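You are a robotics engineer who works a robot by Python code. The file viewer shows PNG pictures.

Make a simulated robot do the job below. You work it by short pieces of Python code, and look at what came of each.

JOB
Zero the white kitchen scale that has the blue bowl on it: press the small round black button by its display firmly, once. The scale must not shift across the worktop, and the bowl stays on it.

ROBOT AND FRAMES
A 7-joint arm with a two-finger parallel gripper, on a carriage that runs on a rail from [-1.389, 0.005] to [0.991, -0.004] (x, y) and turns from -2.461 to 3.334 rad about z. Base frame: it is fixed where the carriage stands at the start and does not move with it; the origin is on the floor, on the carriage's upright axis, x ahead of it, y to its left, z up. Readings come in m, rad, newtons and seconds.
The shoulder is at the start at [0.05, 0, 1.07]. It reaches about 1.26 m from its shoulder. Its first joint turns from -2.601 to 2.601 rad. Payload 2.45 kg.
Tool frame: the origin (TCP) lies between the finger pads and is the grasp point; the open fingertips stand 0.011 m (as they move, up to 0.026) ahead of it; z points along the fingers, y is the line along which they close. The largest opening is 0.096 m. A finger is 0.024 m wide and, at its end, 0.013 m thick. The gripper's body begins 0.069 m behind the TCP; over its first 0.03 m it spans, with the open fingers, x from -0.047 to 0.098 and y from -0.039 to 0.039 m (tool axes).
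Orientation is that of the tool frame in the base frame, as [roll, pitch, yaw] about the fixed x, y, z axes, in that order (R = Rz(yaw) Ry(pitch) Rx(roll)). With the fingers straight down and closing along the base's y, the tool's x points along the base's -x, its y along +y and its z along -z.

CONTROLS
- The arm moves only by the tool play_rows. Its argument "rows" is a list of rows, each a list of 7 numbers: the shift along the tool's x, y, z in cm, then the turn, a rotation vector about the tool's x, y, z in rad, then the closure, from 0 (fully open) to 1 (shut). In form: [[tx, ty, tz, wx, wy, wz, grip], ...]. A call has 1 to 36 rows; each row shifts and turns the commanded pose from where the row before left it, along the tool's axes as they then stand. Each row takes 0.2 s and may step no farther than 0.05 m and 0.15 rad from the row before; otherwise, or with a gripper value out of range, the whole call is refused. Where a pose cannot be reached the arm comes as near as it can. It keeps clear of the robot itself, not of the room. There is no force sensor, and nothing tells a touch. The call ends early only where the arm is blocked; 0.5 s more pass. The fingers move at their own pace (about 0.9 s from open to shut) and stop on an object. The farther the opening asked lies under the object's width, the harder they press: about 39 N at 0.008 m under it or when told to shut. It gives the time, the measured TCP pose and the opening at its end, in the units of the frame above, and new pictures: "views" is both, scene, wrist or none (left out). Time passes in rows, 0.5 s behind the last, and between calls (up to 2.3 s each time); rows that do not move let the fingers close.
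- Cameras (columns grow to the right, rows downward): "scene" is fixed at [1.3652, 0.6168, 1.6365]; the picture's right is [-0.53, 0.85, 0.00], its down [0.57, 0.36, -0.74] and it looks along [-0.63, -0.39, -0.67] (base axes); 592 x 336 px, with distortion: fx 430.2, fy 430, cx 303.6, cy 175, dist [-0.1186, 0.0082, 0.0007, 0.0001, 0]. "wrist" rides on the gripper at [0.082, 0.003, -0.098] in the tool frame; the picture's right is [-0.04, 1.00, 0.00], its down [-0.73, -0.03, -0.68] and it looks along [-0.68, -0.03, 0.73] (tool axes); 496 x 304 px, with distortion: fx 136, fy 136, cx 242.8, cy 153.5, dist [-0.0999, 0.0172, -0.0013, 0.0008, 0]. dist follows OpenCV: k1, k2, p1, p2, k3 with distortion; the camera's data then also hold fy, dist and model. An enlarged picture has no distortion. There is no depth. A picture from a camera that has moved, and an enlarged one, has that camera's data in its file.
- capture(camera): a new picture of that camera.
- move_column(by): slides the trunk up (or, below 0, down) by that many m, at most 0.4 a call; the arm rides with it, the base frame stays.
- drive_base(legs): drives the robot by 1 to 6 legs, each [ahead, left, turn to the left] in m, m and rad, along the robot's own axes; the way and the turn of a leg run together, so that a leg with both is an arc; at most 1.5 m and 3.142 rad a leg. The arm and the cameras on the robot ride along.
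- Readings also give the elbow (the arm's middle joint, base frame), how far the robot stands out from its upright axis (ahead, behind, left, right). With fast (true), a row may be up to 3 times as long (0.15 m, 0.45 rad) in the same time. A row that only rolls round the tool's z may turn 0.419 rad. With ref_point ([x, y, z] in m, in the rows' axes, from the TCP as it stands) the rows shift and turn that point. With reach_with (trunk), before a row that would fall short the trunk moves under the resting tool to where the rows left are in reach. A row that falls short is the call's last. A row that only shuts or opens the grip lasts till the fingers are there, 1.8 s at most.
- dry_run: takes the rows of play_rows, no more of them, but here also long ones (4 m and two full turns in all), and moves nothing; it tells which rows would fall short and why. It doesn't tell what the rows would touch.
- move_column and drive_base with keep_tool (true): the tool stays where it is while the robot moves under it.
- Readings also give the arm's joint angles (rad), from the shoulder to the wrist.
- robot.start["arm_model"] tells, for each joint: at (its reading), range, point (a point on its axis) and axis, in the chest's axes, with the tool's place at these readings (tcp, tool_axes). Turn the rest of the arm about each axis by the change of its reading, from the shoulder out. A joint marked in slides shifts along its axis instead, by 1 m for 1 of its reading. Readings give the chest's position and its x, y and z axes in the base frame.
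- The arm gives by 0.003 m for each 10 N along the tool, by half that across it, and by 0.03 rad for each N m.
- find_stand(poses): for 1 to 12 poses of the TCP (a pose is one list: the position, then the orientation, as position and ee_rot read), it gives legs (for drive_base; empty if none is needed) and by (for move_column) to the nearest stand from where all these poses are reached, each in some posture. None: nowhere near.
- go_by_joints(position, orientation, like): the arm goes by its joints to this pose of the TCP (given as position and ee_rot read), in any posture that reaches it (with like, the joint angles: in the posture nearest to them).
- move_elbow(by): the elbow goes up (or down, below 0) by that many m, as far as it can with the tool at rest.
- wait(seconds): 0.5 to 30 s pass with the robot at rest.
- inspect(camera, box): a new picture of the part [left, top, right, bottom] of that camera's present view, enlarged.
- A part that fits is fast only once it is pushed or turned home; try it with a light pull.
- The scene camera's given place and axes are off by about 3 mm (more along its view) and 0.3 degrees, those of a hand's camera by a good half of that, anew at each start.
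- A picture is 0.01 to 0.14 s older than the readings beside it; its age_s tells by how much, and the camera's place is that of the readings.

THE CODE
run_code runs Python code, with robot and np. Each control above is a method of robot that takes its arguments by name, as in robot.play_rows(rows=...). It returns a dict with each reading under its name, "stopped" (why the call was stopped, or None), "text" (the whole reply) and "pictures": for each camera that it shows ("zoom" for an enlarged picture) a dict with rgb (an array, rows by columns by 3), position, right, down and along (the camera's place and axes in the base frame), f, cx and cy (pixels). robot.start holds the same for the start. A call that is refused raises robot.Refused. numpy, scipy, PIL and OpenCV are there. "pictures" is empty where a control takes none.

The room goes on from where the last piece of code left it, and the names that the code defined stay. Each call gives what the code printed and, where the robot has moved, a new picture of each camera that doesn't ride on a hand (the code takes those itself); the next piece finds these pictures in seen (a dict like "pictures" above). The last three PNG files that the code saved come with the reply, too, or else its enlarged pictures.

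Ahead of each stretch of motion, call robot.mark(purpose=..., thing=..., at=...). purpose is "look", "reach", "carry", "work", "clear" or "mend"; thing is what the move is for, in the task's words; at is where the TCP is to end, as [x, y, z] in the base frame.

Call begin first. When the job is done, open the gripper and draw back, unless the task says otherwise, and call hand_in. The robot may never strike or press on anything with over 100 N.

Request:
begin()

```text
The code runs in /workdir/runs/start0.
clock: 0.0
position: [0.8896, -0.2082, 1.133]
ee_rot: [3.141, 0.0, 3.14]
finger_gap: 0.0962
joint angles: [0.243, 1.883, 0.253, 0.195, 0.0, -1.883, -0.243]
elbow: [0.7967, -0.1848, 1.3207]
trunk travel left (down, up): [-0.575, 0.135]
robot x, y, heading: [0.0001, -0.0004, 0.0]
stands out: [1.202, 1.599, 0.328, 0.277]
chest position: [0.0008, -0.0005, 1.0692]
chest axes: [[1.0, 0.0, 0.0], [0.0, 1.0, 0.0], [0.0, 0.0, 1.0]]
at 0 s; pictures: scene
```

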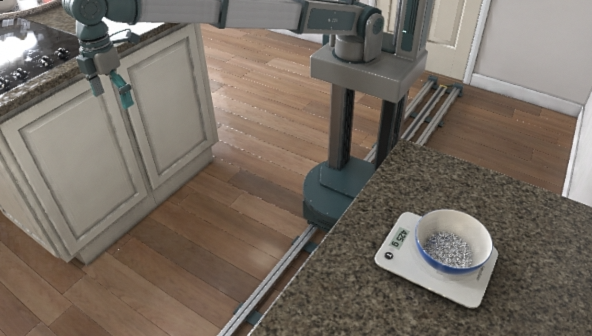

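```python
import json
from PIL import Image
print({k:(v if k!='pictures' else None) for k,v in robot.start.items()})
r=robot.inspect(camera='scene',box=[360,190,510,320])
z=r['pictures']['zoom']; print({k:v for k,v in z.items() if k!='rgb'}, z['rgb'].shape)
Image.fromarray(z['rgb']).save('z1.png')
Z1=z
r=robot.capture(camera='wrist')
w=r['pictures']['wrist']; print({k:v for k,v in w.items() if k!='rgb'})
Image.fromarray(w['rgb']).resize((992,608)).save('w.png')
s=robot.start['pictures']['scene']; print({k:v for k,v in s.items() if k!='rgb'})
Image.fromarray(s['rgb']).resize((1184,672),Image.LANCZOS).save('s.png')
```

```text
{'stopped': None, 'text': 'clock: 0.0\nposition: [0.8896, -0.2082, 1.133]\nee_rot: [3.141, 0.0, 3.14]\nfinger_gap: 0.0962\njoint angles: [0.243, 1.883, 0.253, 0.195, 0.0, -1.883, -0.243]\nelbow: [0.7967, -0.1848, 1.3207]\ntrunk travel left (down, up): [-0.575, 0.135]\nrobot x, y, heading: [0.0001, -0.0004, 0.0]\nstands out: [1.202, 1.599, 0.328, 0.277]\nchest position: [0.0008, -0.0005, 1.0692]\nchest axes: [[1.0, 0.0, 0.0], [0.0, 1.0, 0.0], [0.0, 0.0, 1.0]]', 'clock': 0.0, 'position': [0.8896, -0.2082, 1.133], 'ee_rot': [3.141, 0.0, 3.14], 'finger_gap': 0.0962, 'joint angles': [0.243, 1.883, 0.253, 0.195, 0.0, -1.883, -0.243], 'elbow': [0.7967, -0.1848, 1.3207], 'trunk travel left (down, up)': [-0.575, 0.135], 'robot x, y, heading': [0.0001, -0.0004, 0.0], 'stands out': [1.202, 1.599, 0.328, 0.277], 'chest position': [0.0008, -0.0005, 1.0692], 'chest axes': [[1.0, 0.0, 0.0], [0.0, 1.0, 0.0], [0.0, 0.0, 1.0]], 'pictures': None, 'arm_model': {'at': [0.2426, 1.88408, 0.25307, 0.19583, 0.0, -1.88391, -0.2426], 'range': [[-2.56563, 2.56563], [0.66323, 2.40855], [0.0, 0.29671], [0.0, 0.29671], [-2.86234, 2.86234], [-2.00713, 2.00713], [-3.00197, 3.00197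]], 'point': [[0.05, 0.0, -0.13], [0.05, 0.0, 0.0], [0.5977, -0.1355, 0.1827], [0.797, -0.1848, 0.2492], [0.797, -0.1848, 0.2492], [0.8893, -0.2077, 0.28], [0.8893, -0.2077, 0.215]], 'axis': [[0.0, 0.0, -1.0], [-0.2402, -0.9707, 0.0], [0.9235, -0.2285, 0.3081], [0.9235, -0.2285, 0.3081], [0.9235, -0.2285, 0.3081], [-0.2402, -0.9707, 0.0], [0.0, -0.0001, -1.0]], 'slides': [False, False, True, True, False, False, False], 'tcp': [0.8893, -0.2077, 0.0634], 'tool_axes': [[-1.0, 0.0, 0.0], [0.0, 1.0, -0.0001], [0.0, -0.0001, -1.0]]}}
{'position': array([1.3652, 0.6168, 1.6365]), 'right': array([-0.5315,  0.8471,  0.    ]), 'down': array([ 0.5689,  0.357 , -0.7409]), 'along': array([-0.6276, -0.3937, -0.6717]), 'f': 1055.4, 'cx': -37.8, 'cy': -36.9, 'age_s': 0.031} (335, 592, 3)
{'position': array([ 0.8082, -0.2065,  1.2318]), 'right': array([ 0.0403,  0.9992, -0.0011]), 'down': array([ 0.7326, -0.0289,  0.6801]), 'along': array([ 0.6795, -0.0282, -0.733 ]), 'f': 136.0, 'cx': 242.8, 'cy': 153.5, 'fy': 136.0, 'dist': array([-0.0999,  0.0172, -0.0013,  0.0008,  0.    ]), 'model': 'radial', 'age_s': 0.041}
{'position': array([1.3652, 0.6168, 1.6365]), 'right': array([-0.5315,  0.8471,  0.    ]), 'down': array([ 0.5689,  0.357 , -0.7409]), 'along': array([-0.6276, -0.3937, -0.6717]), 'f': 430.2, 'cx': 303.6, 'cy': 175.0, 'fy': 430.0, 'dist': array([-1.186e-01,  8.200e-03,  7.000e-04,  1.000e-04,  0.000e+00]), 'model': 'radial', 'age_s': 0.031}
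at 0 s; pictures: z1.png, w.png, s.png
```

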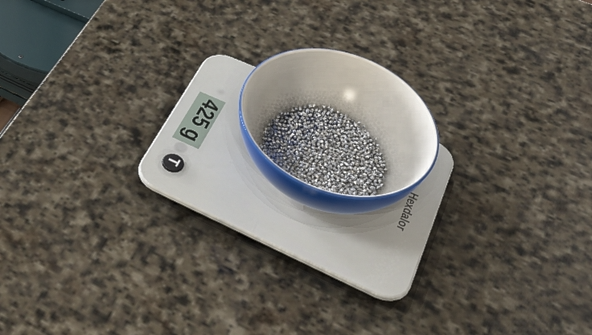

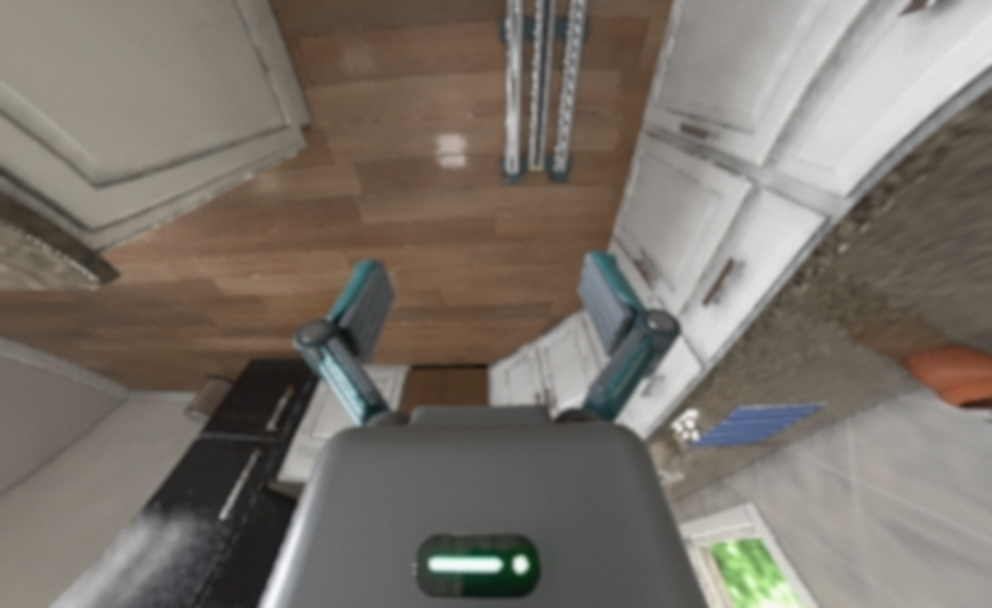

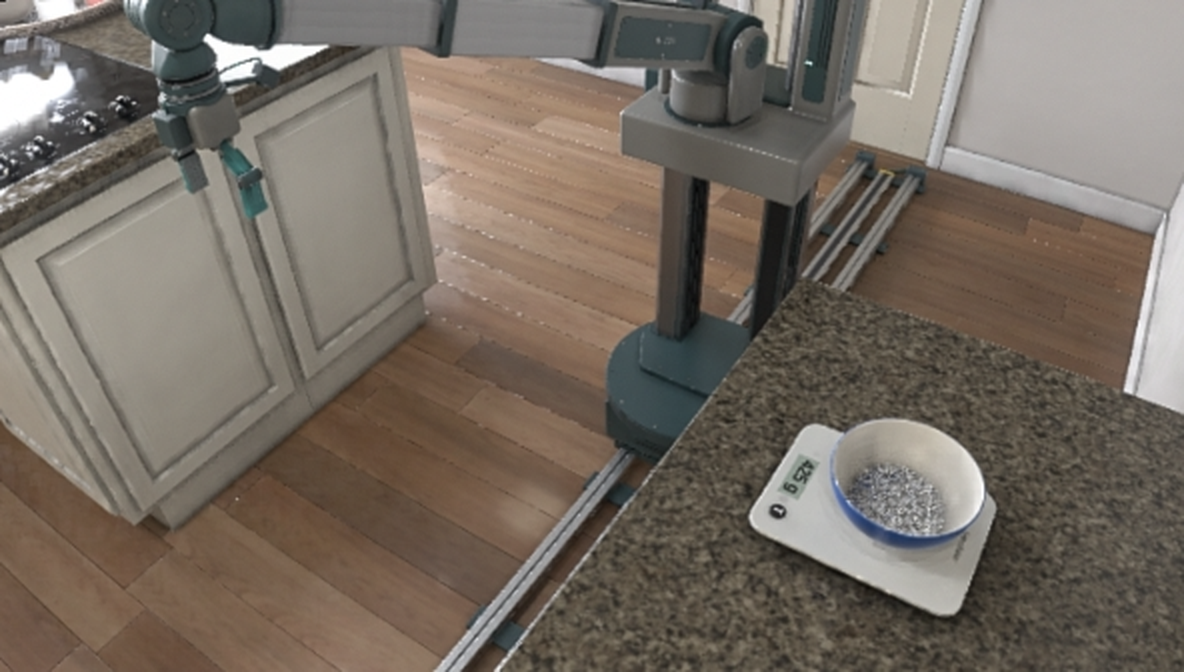

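```python
import cv2
r=robot.inspect(camera='scene',box=[365,222,435,278])
Z2=r['pictures']['zoom']; print({k:v for k,v in Z2.items() if k!='rgb'}, Z2['rgb'].shape)
Image.fromarray(Z2['rgb']).save('z2.png')
r=robot.inspect(camera='wrist',box=[330,0,496,200])
Z3=r['pictures']['zoom']; print({k:v for k,v in Z3.items() if k!='rgb'}, Z3['rgb'].shape)
Image.fromarray(Z3['rgb']).save('z3.png')
def ray(p,u,v):
    fy=p.get('fy',p['f'])
    if 'dist' in p and p['dist'] is not None:
        K=np.array([[p['f'],0,p['cx']],[0,fy,p['cy']],[0,0,1.]])
        x,y=cv2.undistortPointsIter(np.array([[[u,v]]],float),K,np.array(p['dist'],float),None,None,(3,100,1e-9))[0,0]
    else:
        x,y=(u-p['cx'])/p['f'],(v-p['cy'])/fy
    d=x*np.array(p['right'])+y*np.array(p['down'])+np.array(p['along'])
    return np.array(p['position']),d/np.linalg.norm(d)
def onz(p,u,v,z):
    o,d=ray(p,u,v); return o+d*(z-o[2])/d[2]
def proj(p,X):
    d=np.array(X)-p['position']; x=d@p['right']/(d@p['along']); y=d@p['down']/(d@p['along'])
    if 'dist' in p:
        k1,k2,p1,p2,k3=p['dist']; r2=x*x+y*y; f=1+k1*r2+k2*r2*r2+k3*r2**3
        x,y=x*f+2*p1*x*y+p2*(r2+2*x*x), y*f+p1*(r2+2*y*y)+2*p2*x*y
    return np.array([p['f']*x+p['cx'],p.get('fy',p['f'])*y+p['cy']])
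for z in (0.85,0.9,0.95):
    print(z,'button',onz(Z1,173,162,z),'edge',onz(s,402,140,z),onz(s,250,335,z))
    print('   wrist edge',[onz(w,u/2,v/2,z).round(3) for u,v in [(985,70),(850,207),(705,372)]])
```

```text
{'position': array([1.3652, 0.6168, 1.6365]), 'right': array([-0.5315,  0.8471,  0.    ]), 'down': array([ 0.5689,  0.357 , -0.7409]), 'along': array([-0.6276, -0.3937, -0.6717]), 'f': 2495.4, 'cx': -271.0, 'cy': -274.0, 'age_s': 0.031} (335, 592, 3)
{'position': array([ 0.8082, -0.2065,  1.2318]), 'right': array([ 0.0403,  0.9992, -0.0011]), 'down': array([ 0.7326, -0.0289,  0.6801]), 'along': array([ 0.6795, -0.0282, -0.733 ]), 'f': 179.8, 'cx': 1.0, 'cy': 233.4, 'age_s': 0.041} (305, 496, 3)
0.85 button [0.75783    0.46438688 0.85      ] edge [0.33953918 0.32348619 0.85      ] [1.08063688 0.31459758 0.85      ]
   wrist edge [array([0.829, 0.345, 0.85 ]), array([0.969, 0.368, 0.85 ]), array([1.426, 0.361, 0.85 ])]
0.9 button [0.7964422  0.47407621 0.9       ] edge [0.4047433  0.34213296 0.9       ] [1.09872735 0.33380943 0.9       ]
   wrist edge [array([0.826, 0.273, 0.9  ]), array([0.948, 0.292, 0.9  ]), array([1.345, 0.286, 0.9  ])]
0.95 button [0.83505441 0.48376554 0.95      ] edge [0.46994742 0.36077974 0.95      ] [1.11681782 0.35302129 0.95      ]
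   wrist edge [array([0.823, 0.2  , 0.95 ]), array([0.927, 0.217, 0.95 ]), array([1.264, 0.212, 0.95 ])]
at 0 s; pictures: z2.png, z3.png
```

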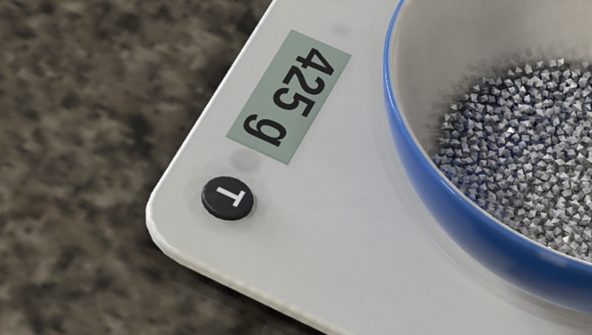

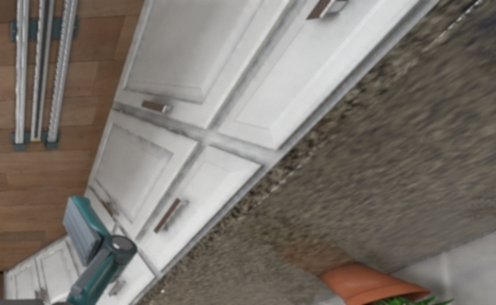

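```python
for z in (0.86,0.88,0.89,0.9,0.91,0.92,0.93):
    print(z,'scene edge',onz(s,402,140,z).round(3),onz(s,250,335,z).round(3),'wrist',[onz(Z3,u,v,z).round(3) for u,v in [(478,3),(440,35),(285,178),(165,290)]])
r=robot.inspect(camera='wrist',box=[396,20,496,130])
Z4=r['pictures']['zoom']; print({k:v for k,v in Z4.items() if k!='rgb'}, Z4['rgb'].shape)
Image.fromarray(Z4['rgb']).resize((992,610)).save('z4.png')
r=robot.inspect(camera='scene',box=[300,120,450,260])
Z5=r['pictures']['zoom']; print({k:v for k,v in Z5.items() if k!='rgb'}, Z5['rgb'].shape)
Image.fromarray(Z5['rgb']).save('z5.png')
```

```text
0.86 scene edge [0.353 0.327 0.86 ] [1.084 0.318 0.86 ] wrist [array([0.773, 0.409, 0.86 ]), array([0.801, 0.405, 0.86 ]), array([1.012, 0.407, 0.86 ]), array([1.485, 0.419, 0.86 ])]
0.88 scene edge [0.379 0.335 0.88 ] [1.091 0.326 0.88 ] wrist [array([0.775, 0.376, 0.88 ]), array([0.801, 0.372, 0.88 ]), array([1.001, 0.374, 0.88 ]), array([1.449, 0.385, 0.88 ])]
0.89 scene edge [0.392 0.338 0.89 ] [1.095 0.33  0.89 ] wrist [array([0.776, 0.359, 0.89 ]), array([0.801, 0.355, 0.89 ]), array([0.995, 0.358, 0.89 ]), array([1.431, 0.368, 0.89 ])]
0.9 scene edge [0.405 0.342 0.9  ] [1.099 0.334 0.9  ] wrist [array([0.777, 0.343, 0.9  ]), array([0.801, 0.339, 0.9  ]), array([0.99 , 0.341, 0.9  ]), array([1.412, 0.351, 0.9  ])]
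0.91 scene edge [0.418 0.346 0.91 ] [1.102 0.338 0.91 ] wrist [array([0.778, 0.326, 0.91 ]), array([0.802, 0.323, 0.91 ]), array([0.985, 0.325, 0.91 ]), array([1.394, 0.335, 0.91 ])]
0.92 scene edge [0.431 0.35  0.92 ] [1.106 0.341 0.92 ] wrist [array([0.779, 0.309, 0.92 ]), array([0.802, 0.306, 0.92 ]), array([0.979, 0.308, 0.92 ]), array([1.376, 0.318, 0.92 ])]
0.93 scene edge [0.444 0.353 0.93 ] [1.11  0.345 0.93 ] wrist [array([0.78 , 0.293, 0.93 ]), array([0.802, 0.29 , 0.93 ]), array([0.974, 0.292, 0.93 ]), array([1.358, 0.301, 0.93 ])]
{'position': array([ 0.8082, -0.2065,  1.2318]), 'right': array([ 0.0403,  0.9992, -0.0011]), 'down': array([ 0.7326, -0.0289,  0.6801]), 'along': array([ 0.6795, -0.0282, -0.733 ]), 'f': 321.6, 'cx': -290.5, 'cy': 365.2, 'age_s': 0.041} (305, 496, 3)
{'position': array([1.3652, 0.6168, 1.6365]), 'right': array([-0.5315,  0.8471,  0.    ]), 'down': array([ 0.5689,  0.357 , -0.7409]), 'along': array([-0.6276, -0.3937, -0.6717]), 'f': 1010.2, 'cx': 125.0, 'cy': 131.3, 'age_s': 0.031} (335, 592, 3)
at 0 s; pictures: z4.png, z5.png
```

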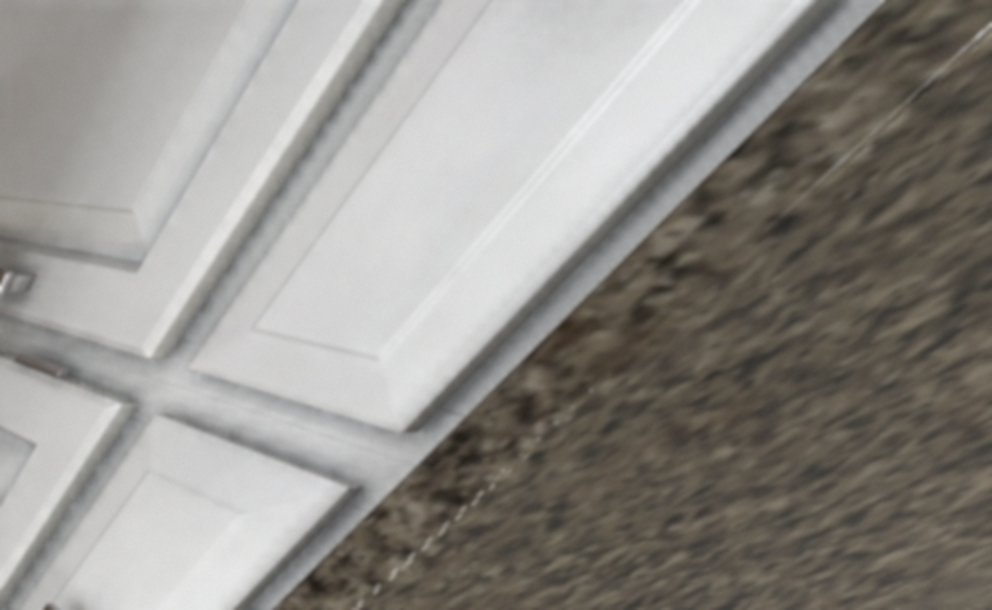

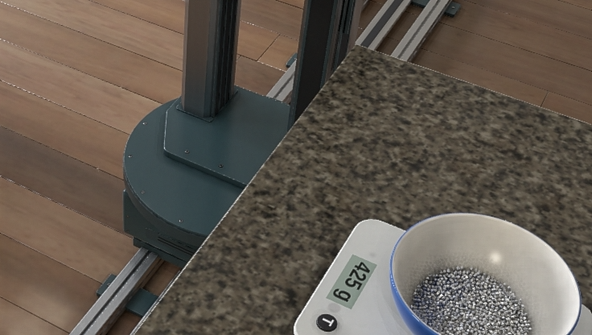

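```python
from scipy.optimize import least_squares
from scipy.spatial.transform import Rotation as Rot
for z in (0.915,0.925,0.935): print('button',onz(Z2,228,196,z).round(4),' dia',np.linalg.norm(onz(Z2,202,194,z)-onz(Z2,254,199,z)).round(4))
print('scale corners',[onz(Z1,u,v,0.92).round(3) for u,v in [(210,53),(135,178),(403,303),(457,150)]])
rim=[(239,105),(255,68),(310,48),(380,66),(425,105),(438,145),(420,182),(360,198),(290,177),(250,138)]
for z in (0.97,0.99,1.01):
    P=np.array([onz(Z1,u,v,z)[:2] for u,v in rim])
    f=least_squares(lambda c:np.linalg.norm(P-c[:2],axis=1)-c[2],[*P.mean(0),0.07]);print(z,f.x.round(3),np.abs(f.fun).max().round(4))
```

```text
button [0.8078 0.4771 0.915 ]  dia 0.0183
button [0.8155 0.479  0.925 ]  dia 0.0181
button [0.8233 0.481  0.935 ]  dia 0.0178
scale corners [array([0.679, 0.456, 0.92 ]), array([0.844, 0.458, 0.92 ]), array([0.841, 0.676, 0.92 ]), array([0.673, 0.676, 0.92 ])]
0.97 [0.74  0.582 0.077] 0.0008
0.99 [0.758 0.583 0.075] 0.0008
1.01 [0.777 0.584 0.073] 0.0007
at 0 s; pictures: none, as the robot has not moved
```

```python
def Rm(e): return Rot.from_euler('xyz',e)
cmd_p=np.array(robot.start['position']); cmd_R=Rm([np.pi,0,np.pi])
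def rows_for(poses,p0,R0):
    rows=[];p,R=p0.copy(),R0
    for q,Q,g in poses:
        t=R.inv().apply(q-p)*100; wv=(R.inv()*Q).as_rotvec()
        rows.append([*map(float,t),*map(float,wv),float(g)]); p,R=q,Q
    return rows
Rg=Rm([np.pi,0,-np.pi/2])
P1=np.array([0.815,0.41,1.06])
N=19
v=np.minimum(1,np.minimum((np.arange(N)+0.7)/3.0,(N-np.arange(N)-0.3)/4.0)); ss=np.cumsum(v)/v.sum()
dR=(cmd_R.inv()*Rg).as_rotvec()
poses=[]
for i,t in enumerate(ss):
    q=cmd_p+(P1-cmd_p)*t; q[2]=cmd_p[2]+(P1[2]-cmd_p[2])*t**2
    poses.append((q,cmd_R*Rot.from_rotvec(dR*t),min(1,(i+1)/10)))
rows=rows_for(poses,cmd_p,cmd_R)
print(np.abs(np.array(rows))[:,:6].max(0))
d=robot.dry_run(rows=rows+rows_for([(np.array([0.8155,0.479,0.99]),Rg,1),(np.array([0.8155,0.479,0.93]),Rg,1)],P1,Rg)); print(d['text'])
```

```text
[3.54950774e+00 3.91177344e+00 7.62311617e-01 4.92861682e-32
 1.20985578e-17 9.87922218e-02]
every row is in reach
at 0 s; pictures: scene
```

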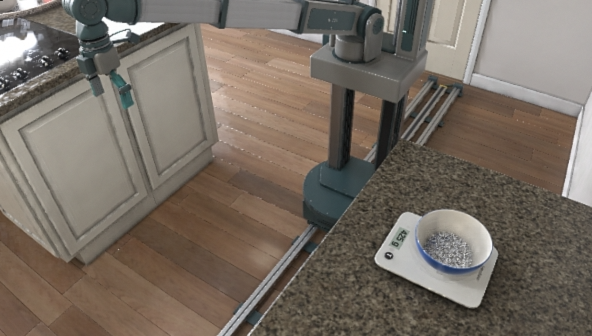

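```python
robot.mark(purpose='reach',thing='small round black button of the scale',at=[float(x) for x in P1])
r=robot.play_rows(rows=rows,views='both'); print(r['text'])
cmd_p,cmd_R=P1.copy(),Rg
r1=r
W1=r['pictures']['wrist']; S1=r['pictures']['scene']
Image.fromarray(W1['rgb']).resize((992,608),Image.LANCZOS).save('w.png')
B=np.array([0.8155,0.479,0.925])
u,v=proj(W1,B); print(u,v)
W1z=robot.inspect(camera='wrist',box=[int(u-45),int(v-28),int(u+45),int(v+28)])['pictures']['zoom']
print({k:v for k,v in W1z.items() if k!='rgb'}, proj(W1z,B))
Image.fromarray(W1z['rgb']).save('w1z.png')
```

```text
clock: 4.5
position: [0.8146, 0.411, 1.0613]
ee_rot: [3.141, 0.002, -1.57]
finger_gap: 0.0
joint angles: [-0.492, 1.806, 0.241, 0.192, 0.003, -1.806, -1.08]
elbow: [0.7288, 0.3663, 1.2545]
joints allow a turn about the tool's z of: [4.014, -1.92]
trunk travel left (down, up): [-0.575, 0.135]
robot x, y, heading: [0.0001, -0.0004, 0.0]
stands out: [1.202, 1.599, 0.461, 0.219]
chest position: [0.0008, -0.0005, 1.0692]
chest axes: [[1.0, 0.0, 0.0], [0.0, 1.0, 0.0001], [0.0, -0.0001, 1.0]]
244.23388689775223 129.17033979914098
{'position': array([0.8129, 0.3279, 1.1602]), 'right': array([-9.993e-01,  3.780e-02,  9.000e-04]), 'down': array([0.0283, 0.7322, 0.6805]), 'along': array([ 0.025 ,  0.68  , -0.7327]), 'f': 724.6, 'cx': 241.7, 'cy': 286.4, 'age_s': 0.042} [249.34176579 156.44953057]
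at 4 s; pictures: scene, w.png, w1z.png
```

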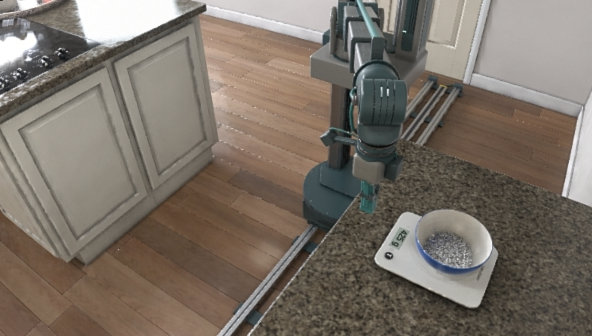

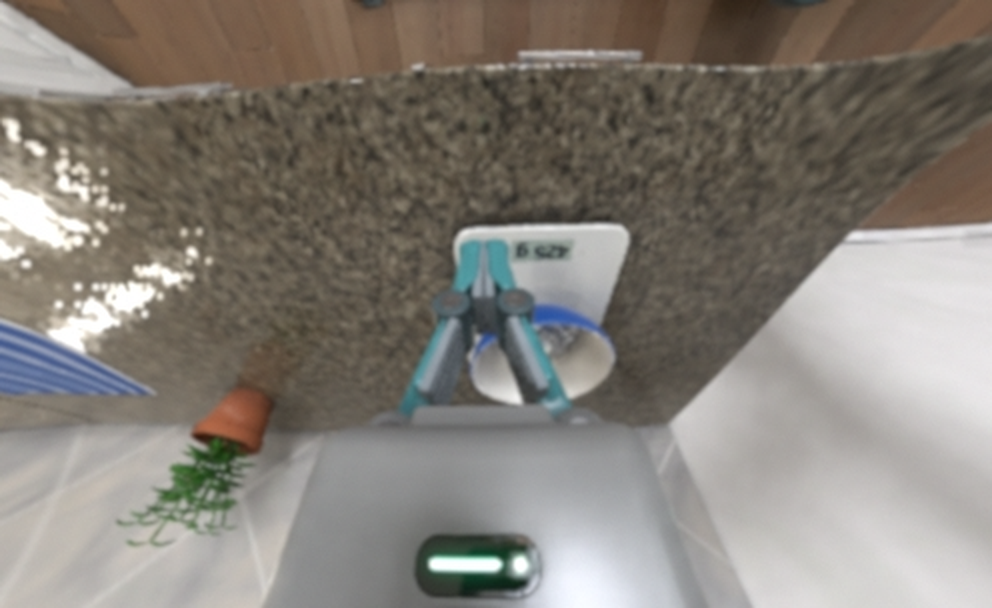

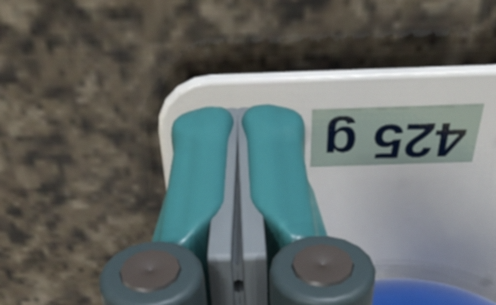

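```python
def tri(obs):
    A=np.zeros((3,3));b=np.zeros(3);L=[]
    for p,u,v in obs:
        o,d=ray(p,u,v);M=np.eye(3)-np.outer(d,d);A+=M;b+=M@o;L.append((o,M))
    X=np.linalg.solve(A,b);return X,[float(np.linalg.norm(M@(X-o)).round(4)) for o,M in L]
cs=[(226,137),(291,30),(352,55),(287,164)]; cw=[(313,108),(483,104),(473,161),(311,166)]
for a,b in zip(cs,cw):
    X,e=tri([(Z2,*a),(W1z,*b)]);print(X.round(4),e)
for z in (0.915,0.92,0.925):
    print(z,[ (onz(Z2,*a,z)-onz(W1z,*b,z))[:2].round(4) for a,b in zip(cs,cw)])
Zt=robot.inspect(camera='scene',box=[335,175,405,220])['pictures']['zoom']
im=Zt['rgb'].copy()
p=np.array(r1['position']);R=Rm(r1['ee_rot'])
for sx in(-1,1):
  for sy in(-1,1):
    q=proj(Zt,p+R.apply([0.012*sx,0.013*sy,0.026])); print(sx,sy,q.round(1)); cv2.circle(im,tuple(int(round(x)) for x in q),2,(255,0,0),-1)
Image.fromarray(im).resize((1184,670),Image.LANCZOS).save('zt.png')
for sx in (-1,0,1):
  print([proj(W1z,p+R.apply([0.012*sx,0.013*sy,0.026])).round(1) for sy in (-1,0,1)])
```

```text
[0.7895 0.4651 0.9189] [0.0027, 0.0027]
[0.7269 0.4657 0.9172] [0.0015, 0.0015]
[0.7266 0.4901 0.9178] [0.0013, 0.0013]
[0.79   0.4892 0.9204] [0.0022, 0.0022]
0.915 [array([-0.0074,  0.0007]), array([-0.0043,  0.    ]), array([-0.0041, -0.0009]), array([-0.0078, -0.0015])]
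0.92 [array([-0.0038,  0.0045]), array([-0.0015,  0.0039]), array([-0.0014,  0.0033]), array([-0.0042,  0.0027])]
0.925 [array([-0.0002,  0.0084]), array([0.0012, 0.0077]), array([0.0013, 0.0075]), array([-0.0006,  0.0069])]
-1 -1 [275.3 273.1]
-1 1 [318.5 211.4]
1 -1 [191.8 237.3]
1 1 [236.2 177. ]
[array([190. , 217.5]), array([250.1, 215.6]), array([310.5, 213.8])]
[array([184.9, 170.7]), array([248.3, 168.7]), array([312. , 166.6])]
[array([179.2, 118.6]), array([246.3, 116.2]), array([313.7, 113.9])]
at 4 s; pictures: zt.png
```

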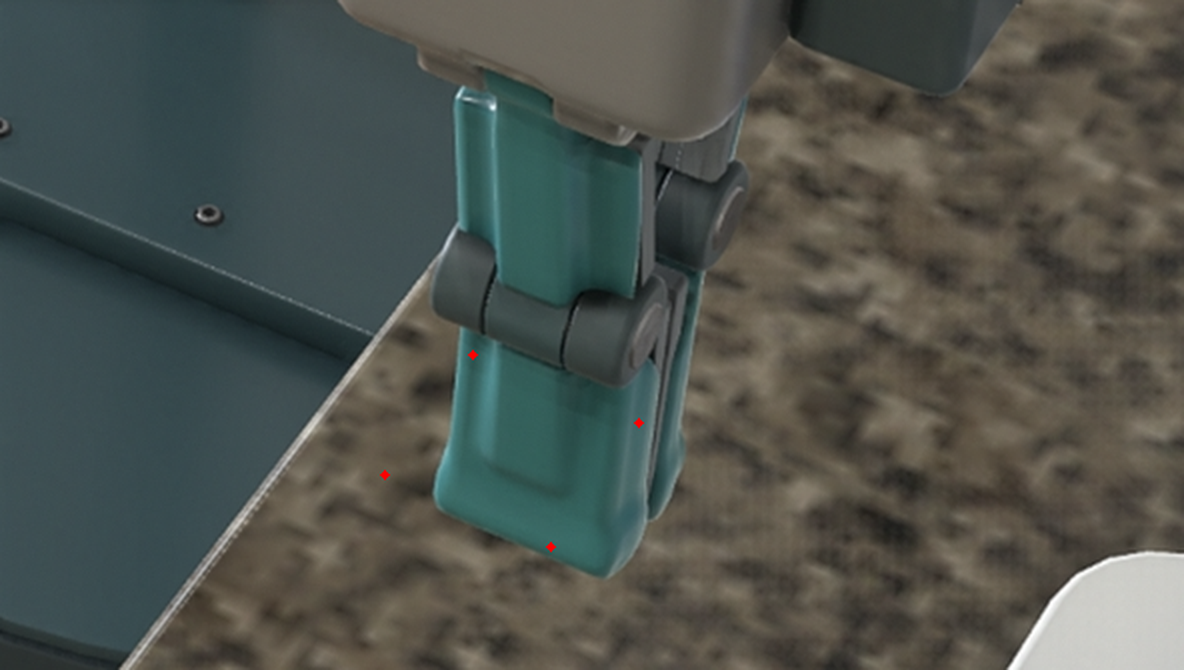

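```python
def rows_line(p0,p1,n,g=1):
    t=np.arange(1,n+1)/n; t=t*t*(3-2*t)
    return [(p0+(p1-p0)*a,Rg,g) for a in t]
P2=np.array([0.8165,0.470,0.988])
robot.mark(purpose='reach',thing='small round black button of the scale',at=[float(x) for x in P2])
n=6;t=np.arange(1,n+1)/n; t=t*t*(3-2*t)
poses=[]
for a in t:
    q=cmd_p+(P2-cmd_p)*(1-(1-a)**1.5); q[2]=cmd_p[2]+(P2[2]-cmd_p[2])*a; poses.append((q,Rg,1))
r=robot.play_rows(rows=rows_for(poses,cmd_p,cmd_R),views='both'); print(r['text'])
cmd_p=P2.copy(); r2=r
W2=r['pictures']['wrist']
Image.fromarray(W2['rgb']).resize((992,608),Image.LANCZOS).save('w.png')
B=np.array([0.8165,0.470,0.93])
u,v=proj(W2,B); print(u,v)
W2z=robot.inspect(camera='wrist',box=[int(u-40),int(v-35),int(u+90),int(v+45)])['pictures']['zoom']
print({k:v for k,v in W2z.items() if k!='rgb'}, proj(W2z,B))
Image.fromarray(W2z['rgb']).resize((992,610),Image.LANCZOS).save('w2z.png')
Z6=robot.inspect(camera='scene',box=[355,215,435,275])['pictures']['zoom']
Image.fromarray(Z6['rgb']).resize((1184,670),Image.LANCZOS).save('z6.png')
```

```text
clock: 6.1
position: [0.8164, 0.4717, 0.9892]
ee_rot: [-3.141, 0.001, -1.57]
finger_gap: 0.0
joint angles: [-0.552, 1.721, 0.248, 0.202, 0.0, -1.721, -1.021]
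elbow: [0.7338, 0.42, 1.1897]
joints allow a turn about the tool's z of: [4.014, -1.92]
trunk travel left (down, up): [-0.575, 0.135]
robot x, y, heading: [0.0001, -0.0004, 0.0]
stands out: [1.202, 1.599, 0.522, 0.219]
chest position: [0.0008, -0.0005, 1.0692]
chest axes: [[1.0, 0.0, 0.0], [0.0, 1.0, 0.0], [0.0, 0.0, 1.0]]
243.38869804196096 116.0142625952403
{'position': array([0.814 , 0.3886, 1.0888]), 'right': array([-9.992e-01,  3.840e-02, -7.000e-04]), 'down': array([0.0276, 0.7349, 0.6776]), 'along': array([ 0.0266,  0.6771, -0.7355]), 'f': 485.3, 'cx': 149.2, 'cy': 276.9, 'age_s': 0.033} [151.28511577 142.26137837]
at 6 s; pictures: scene, w.png, w2z.png, z6.png
```

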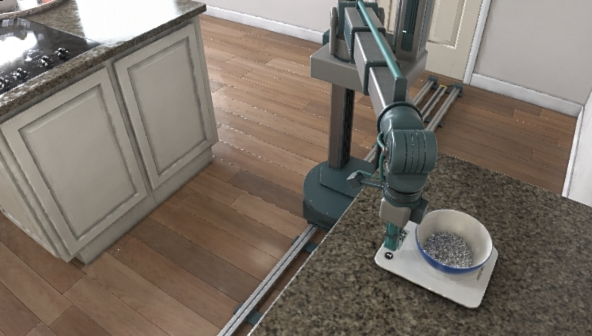

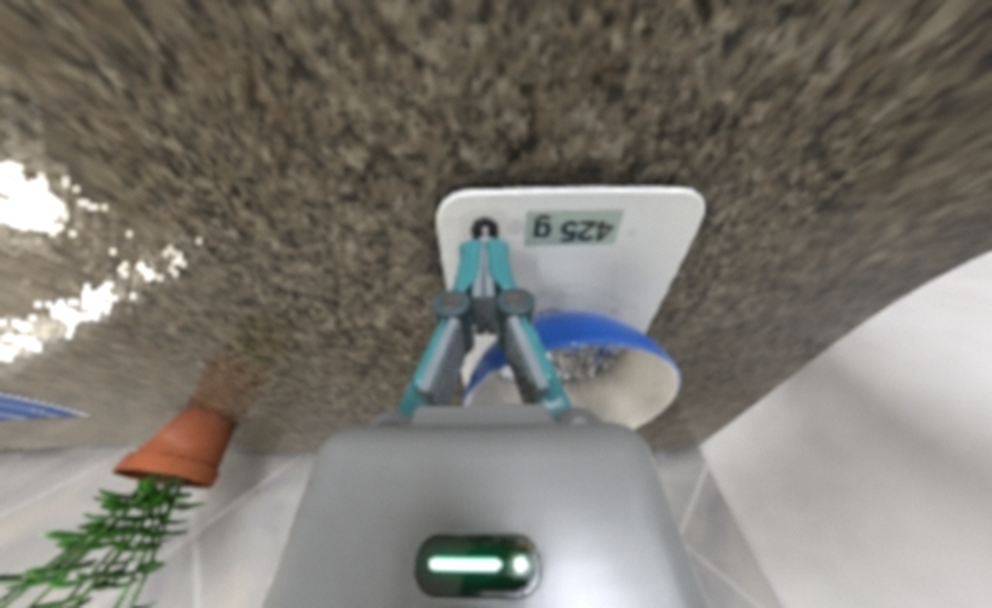

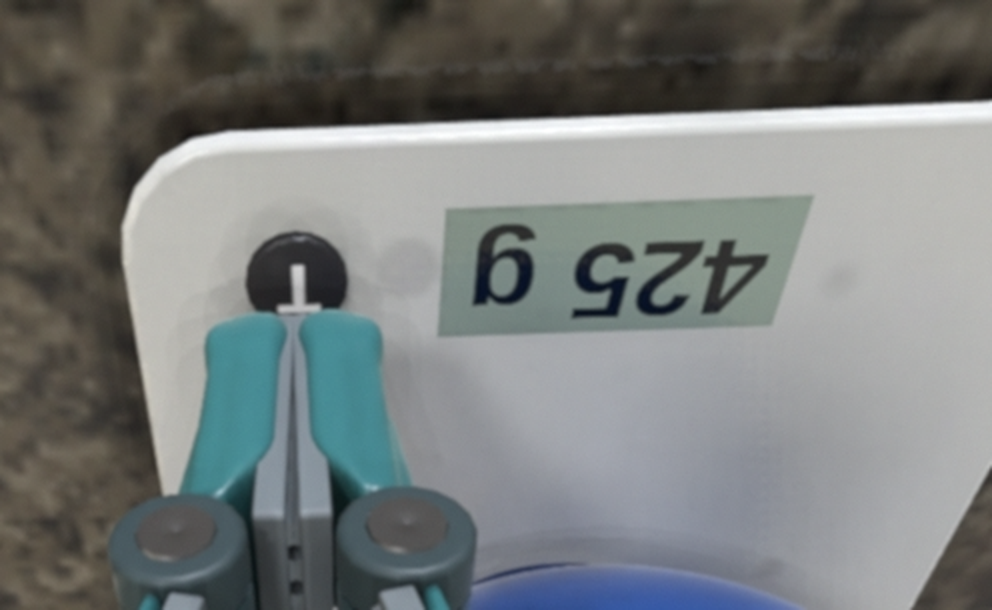

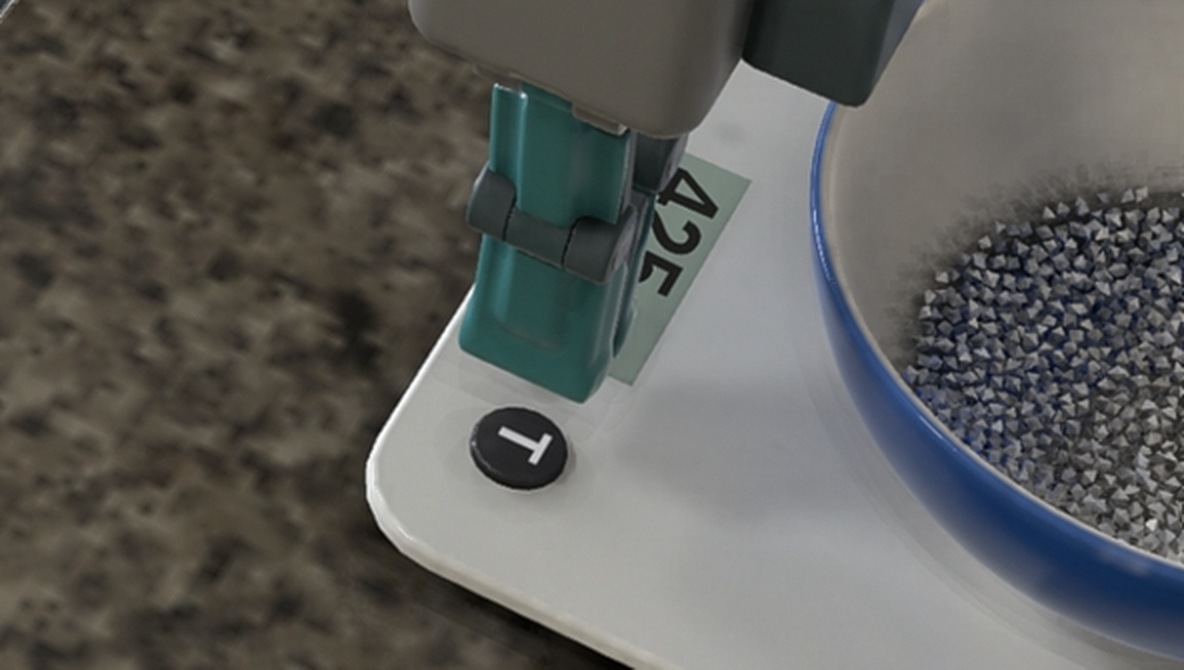

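```python
h=lambda u,v:((u-0.5)/2,(v-0.5)/2)
cw2=[h(446,209),h(814,195),h(773,324),h(438,337)]
for a,b in zip(cw,cw2):
    X,e=tri([(W1z,*a),(W2z,*b)]);print(X.round(4),e)
bw=h(298,286); bs=h(522,445)
for z in (0.925,0.928,0.931): print(z,onz(W2z,*bw,z).round(4),onz(Z6,*bs,z).round(4))
# joint fit with camera errors
p1,R1=np.array(r1['position']),Rm(r1['ee_rot']); p2,R2=np.array(r2['position']),Rm(r2['ee_rot'])
def adj(p,dp,dr):
    q=dict(p);Q=Rot.from_rotvec(dr);q['position']=p['position']+dp
    for k in('right','down','along'):q[k]=Q.apply(p[k])
    return q
def res(x):
    sp,sr,wp,wr=x[0:3],x[3:6],x[6:9],x[9:12]; zd=x[12]; C=x[13:21].reshape(4,2); Bt=x[21:24]; tip=x[24:27]
    o=[*(sp/0.003),*(sr/0.005),*(wp/0.0018),*(wr/0.003)]
    A=lambda p:adj(p,sp,sr); Wa=lambda p:adj(p,wp,wr)
    for c,a,b,d in zip(C,cs,cw,cw2):
        X=[*c,zd]; o+=[*((proj(A(Z2),X)-a)/1.5),*((proj(Wa(W1z),X)-b)/1.5),*((proj(Wa(W2z),X)-d)/1.5)]
    o+=[*((proj(A(Z2),Bt)-(229,195))/1.5),*((proj(Wa(W2z),Bt)-bw)/1.5)]
    # outer bottom edge centre of the near finger, seen by the scene camera
    o+=[*((proj(A(Zt),p1+R1.apply(tip))-h(521,543))/2),*((proj(A(Z6),p2+R2.apply(tip))-h(523,376))/2)]
    o+=[tip[0]/0.0005,(tip[1]+0.012)/0.001,(tip[2]-0.025)/0.001]
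    # fingertip front edge centre in the wrist camera
    f=proj(Wa(W2z),p2+R2.apply([0.012,0,0.0255]))-h(292,313); o+=[f[0]/1,f[1]/3]
    return np.array(o)
x0=np.r_[np.zeros(12),0.925,0.79,0.46,0.727,0.46,0.727,0.485,0.79,0.485,0.8165,0.47,0.93,0,-0.012,0.025]
f=least_squares(res,x0,x_scale=0.001); sd=np.sqrt(np.diag(np.linalg.inv(f.jac.T@f.jac)))
print('display z',f.x[12].round(4),sd[12].round(4),'button',f.x[21:24].round(4),sd[21:24].round(4),'tip',f.x[24:].round(4)); print(f.x[:12].round(4)); print(f.fun.round(1))
```

```text
[0.792  0.458  0.9277] [0.0002, 0.0002]
[0.7346 0.4543 0.9359] [0.0003, 0.0003]
[0.7333 0.4785 0.934 ] [0.0001, 0.0001]
[0.7921 0.4817 0.929 ] [0.0003, 0.0003]
0.925 [0.8175 0.4727 0.925 ] [0.8155 0.4793 0.925 ]
0.928 [0.8175 0.4712 0.928 ] [0.8178 0.4799 0.928 ]
0.931 [0.8174 0.4696 0.931 ] [0.8202 0.4805 0.931 ]
display z 0.9305 0.0013 button [0.8161 0.4713 0.9324] [0.0006 0.0007 0.0014] tip [ 0.     -0.0114  0.0244]
[-0.0001 -0.0024  0.0006 -0.0054  0.0036  0.0043 -0.0009  0.0028 -0.0013
  0.0014  0.0013  0.0015]
[-0.  -0.8  0.2 -1.1  0.7  0.9 -0.5  1.6 -0.7  0.5  0.4  0.5 -0.3 -0.4
 -0.   0.7 -0.1 -0.2  0.2 -0.3  0.9 -0.4 -1.1  0.1 -0.1 -0.3  0.4  0.
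 -0.5  0.1  0.3  0.3  0.2  0.1 -0.1 -0.6 -0.1  0.   0.   0.   0.1  0.3
 -0.4  0.2  0.   0.6 -0.6  0.3  0.5]
at 6 s; pictures: none, as the robot has not moved
```

```python
off=np.mean([p1-P1,p2-P2],axis=0); print('offset',off)
tgt=np.array([0.8165,0.470,0.9500])
robot.mark(purpose='work',thing='small round black button of the scale',at=[0.8165,0.471,0.955])
poses=[(np.array([tgt[0],tgt[1],z]),Rg,1) for z in (0.980,0.970,0.962,0.957,0.953,0.950)]
r=robot.play_rows(rows=rows_for(poses,cmd_p,cmd_R),views='wrist'); cmd_p=tgt.copy(); r3=r
give=r['position'][2]-off[2]-cmd_p[2]; print(r['position'],r['ee_rot'],r['stopped'],'give',give)
if give<0.0028 and not r['stopped']:
    q=cmd_p-[0,0,min(0.004,0.0045-give)]
    r=robot.play_rows(rows=rows_for([(q,Rg,1)],cmd_p,cmd_R),views='wrist'); cmd_p=q; r3=r
    print(r['position'],r['stopped'],'give',r['position'][2]-off[2]-cmd_p[2])
up=np.array([0.8165,0.470,1.0])
robot.mark(purpose='clear',thing='small round black button of the scale',at=[float(x) for x in up])
poses=[(np.array([up[0],up[1],z]),Rg,1) for z in (0.958,0.972,0.99,1.0)]
r=robot.play_rows(rows=rows_for(poses,cmd_p,cmd_R),views='wrist'); cmd_p=up.copy(); print(r['text'])
Image.fromarray(r3['pictures']['wrist']['rgb'][60:220,160:420]).resize((1040,640),Image.LANCZOS).save('wp.png')
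W4z=robot.inspect(camera='wrist',box=[203,81,333,161])['pictures']['zoom']
Image.fromarray(W4z['rgb']).save('w4z.png')
Z7=robot.inspect(camera='scene',box=[360,190,510,320])['pictures']['zoom']
Image.fromarray(Z7['rgb']).save('z7.png')
```

```text
offset [-0.00025  0.00135  0.00125]
[0.8161, 0.4713, 0.9583] [-3.136, 0.005, -1.57] None give 0.007050000000000223
clock: 8.9
position: [0.8173, 0.4703, 1.0007]
ee_rot: [3.14, 0.0, -1.57]
finger_gap: 0.0
joint angles: [-0.55, 1.733, 0.248, 0.202, 0.0, -1.733, -1.021]
elbow: [0.7348, 0.4178, 1.2031]
joints allow a turn about the tool's z of: [4.014, -1.92]
trunk travel left (down, up): [-0.575, 0.135]
robot x, y, heading: [0.0001, -0.0004, 0.0]
stands out: [1.202, 1.599, 0.521, 0.218]
chest position: [0.0007, 0.0003, 1.0695]
chest axes: [[1.0, 0.0, 0.0], [0.0, 1.0, 0.0], [0.0, 0.0, 1.0]]
at 9 s; pictures: scene, wp.png, w4z.png, z7.png
```

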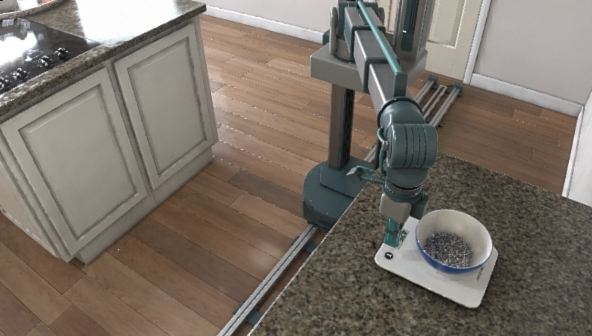

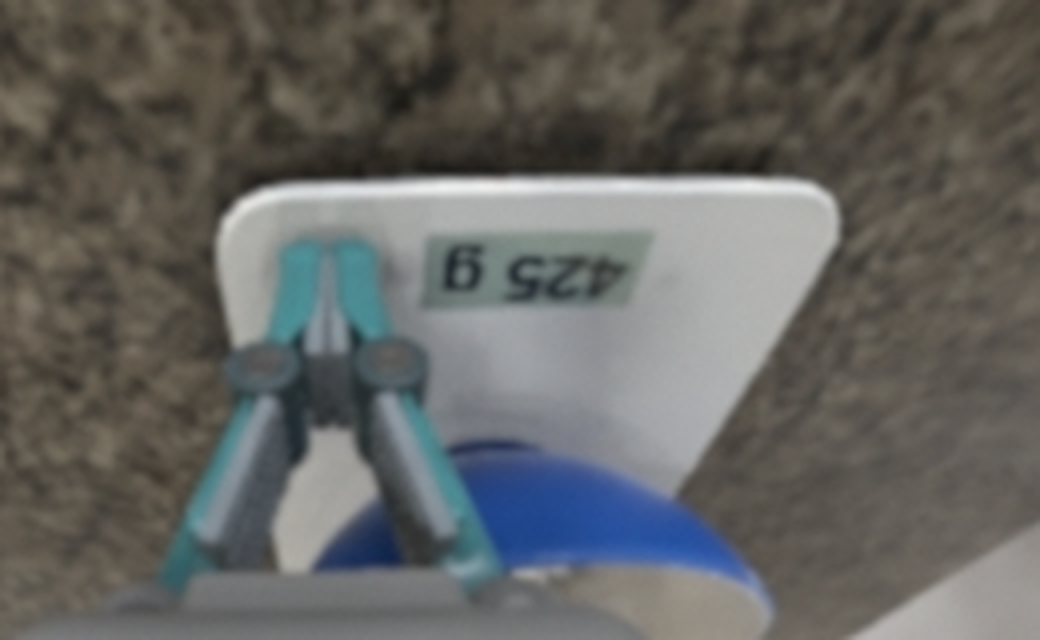

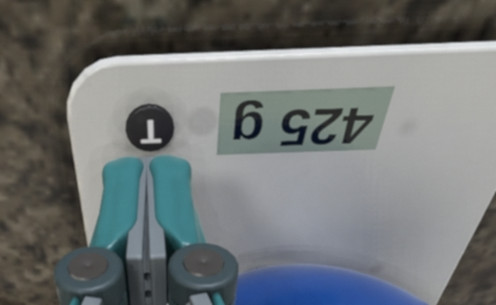

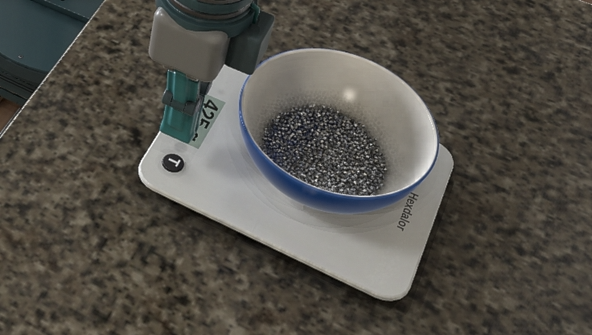

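```python
r=robot.wait(seconds=2); print(r['clock'])
W5z=robot.inspect(camera='wrist',box=[220,85,305,137])['pictures']['zoom']
Image.fromarray(W5z['rgb']).resize((992,610),Image.LANCZOS).save('w5z.png')
Z8=robot.inspect(camera='scene',box=[365,222,435,278])['pictures']['zoom']
Image.fromarray(np.vstack([Z2['rgb'],Z8['rgb']])).save('z8.png')
W3=r3['pictures']['wrist']
g=lambda u,v:(160+(u+0.5)/4-0.5,60+(v+0.5)/4-0.5)
cw3=[g(428,236),g(655,232),g(631,304),g(420,309)]
cw4=[(220,93),(395,86),(376,149),(217,154)]
for a,b,c,d in zip(cw,cw2,cw3,cw4):
    print(tri([(W1z,*a),(W2z,*b),(W3,*c),(W4z,*d)]))
```

```text
10.9
(array([0.79209708, 0.45713823, 0.93053708]), [0.0007, 0.0002, 0.0008, 0.0006])
(array([0.73267515, 0.45658564, 0.93187024]), [0.0006, 0.0005, 0.0011, 0.0012])
(array([0.73166289, 0.48064938, 0.93081594]), [0.0006, 0.0002, 0.0004, 0.0009])
(array([0.79195595, 0.48174761, 0.92914366]), [0.0004, 0.0001, 0.0006, 0.0009])
at 11 s; pictures: scene, w5z.png, z8.png
```

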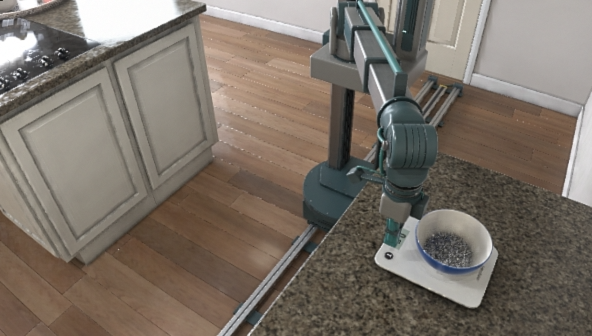

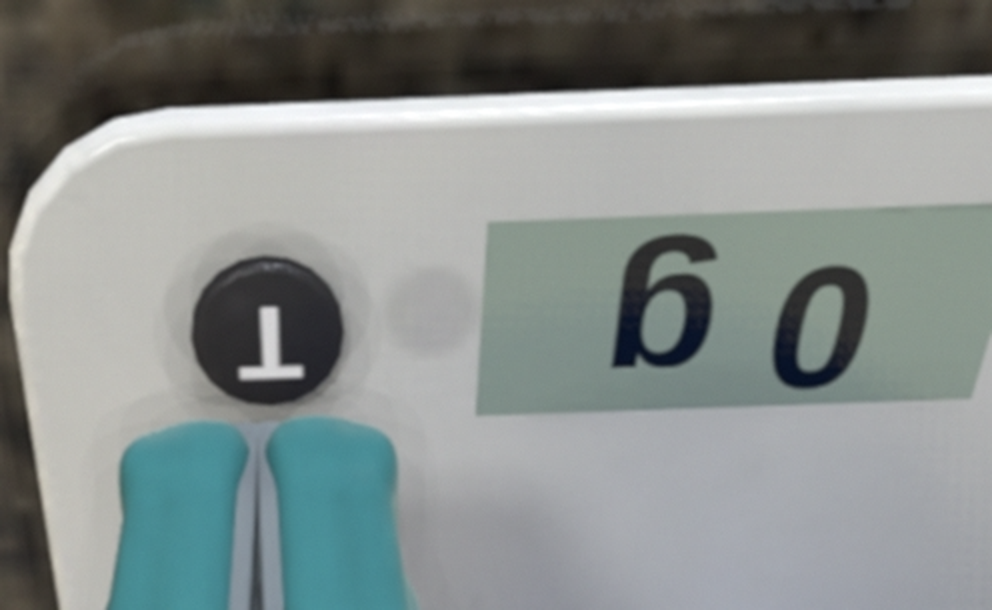

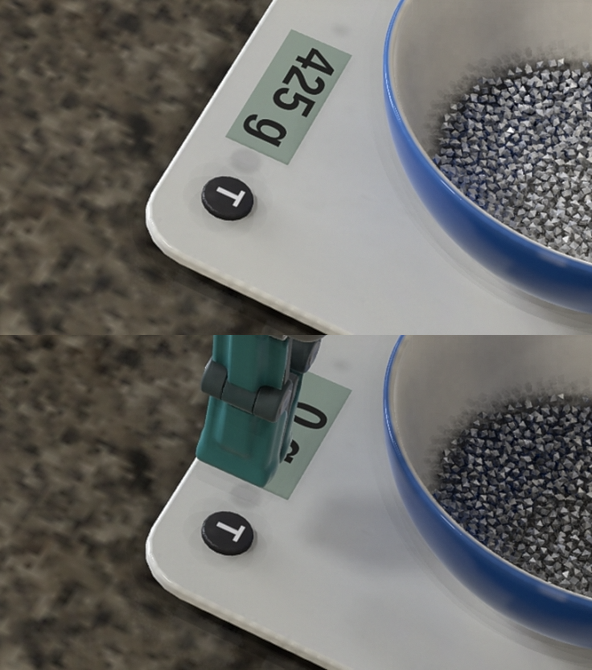

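```python
P5=np.array([0.8165,0.35,1.11])
robot.mark(purpose='clear',thing='white kitchen scale',at=[float(x) for x in P5])
n=7;t=np.arange(1,n+1)/n; t=t*t*(3-2*t)
poses=[(cmd_p+(P5-cmd_p)*a,Rg,g_) for a,g_ in zip(t,[1,0.8,0.55,0.3,0.05,0,0])]
r=robot.play_rows(rows=rows_for(poses,cmd_p,cmd_R),views='scene'); cmd_p=P5.copy(); print(r['text'])
Z9=robot.inspect(camera='scene',box=[360,190,510,320])['pictures']['zoom']
Image.fromarray(np.vstack([Z1['rgb'],Z9['rgb']])).save('z9.png')
```

```text
clock: 12.7
position: [0.8165, 0.351, 1.1099]
ee_rot: [-3.139, 0.003, -1.57]
finger_gap: 0.0961
joint angles: [-0.428, 1.866, 0.232, 0.188, 0.003, -1.864, -1.143]
elbow: [0.7323, 0.3094, 1.295]
joints allow a turn about the tool's z of: [4.014, -1.745]
trunk travel left (down, up): [-0.575, 0.135]
robot x, y, heading: [0.0001, -0.0004, 0.0]
stands out: [1.202, 1.599, 0.399, 0.218]
chest position: [0.0007, 0.0003, 1.0695]
chest axes: [[1.0, 0.0, 0.0], [0.0, 1.0, 0.0], [0.0, 0.0, 1.0]]
at 13 s; pictures: scene, z9.png
```

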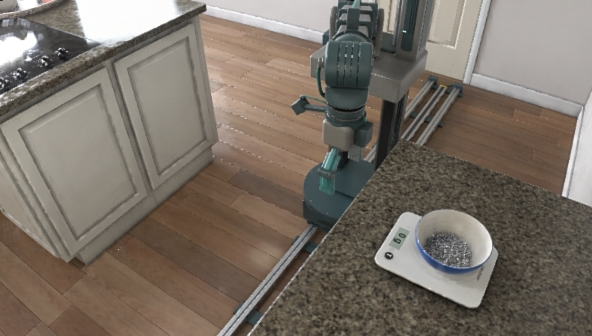

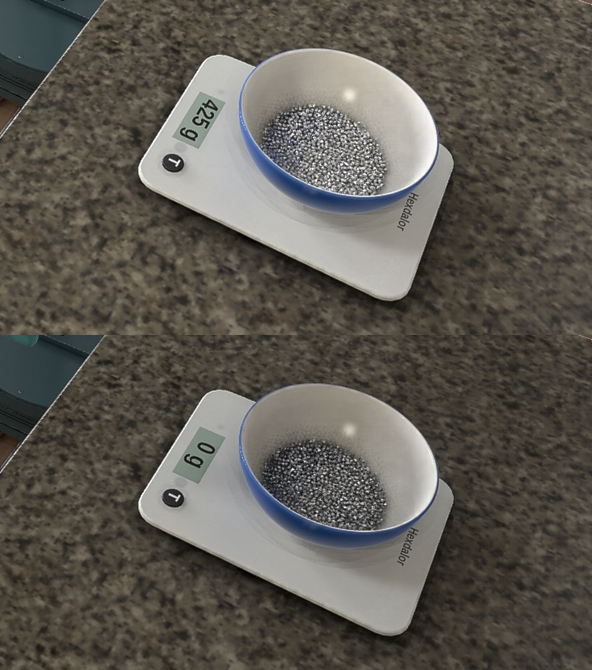

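Request:
hand_in()

```text
Handed in.
```

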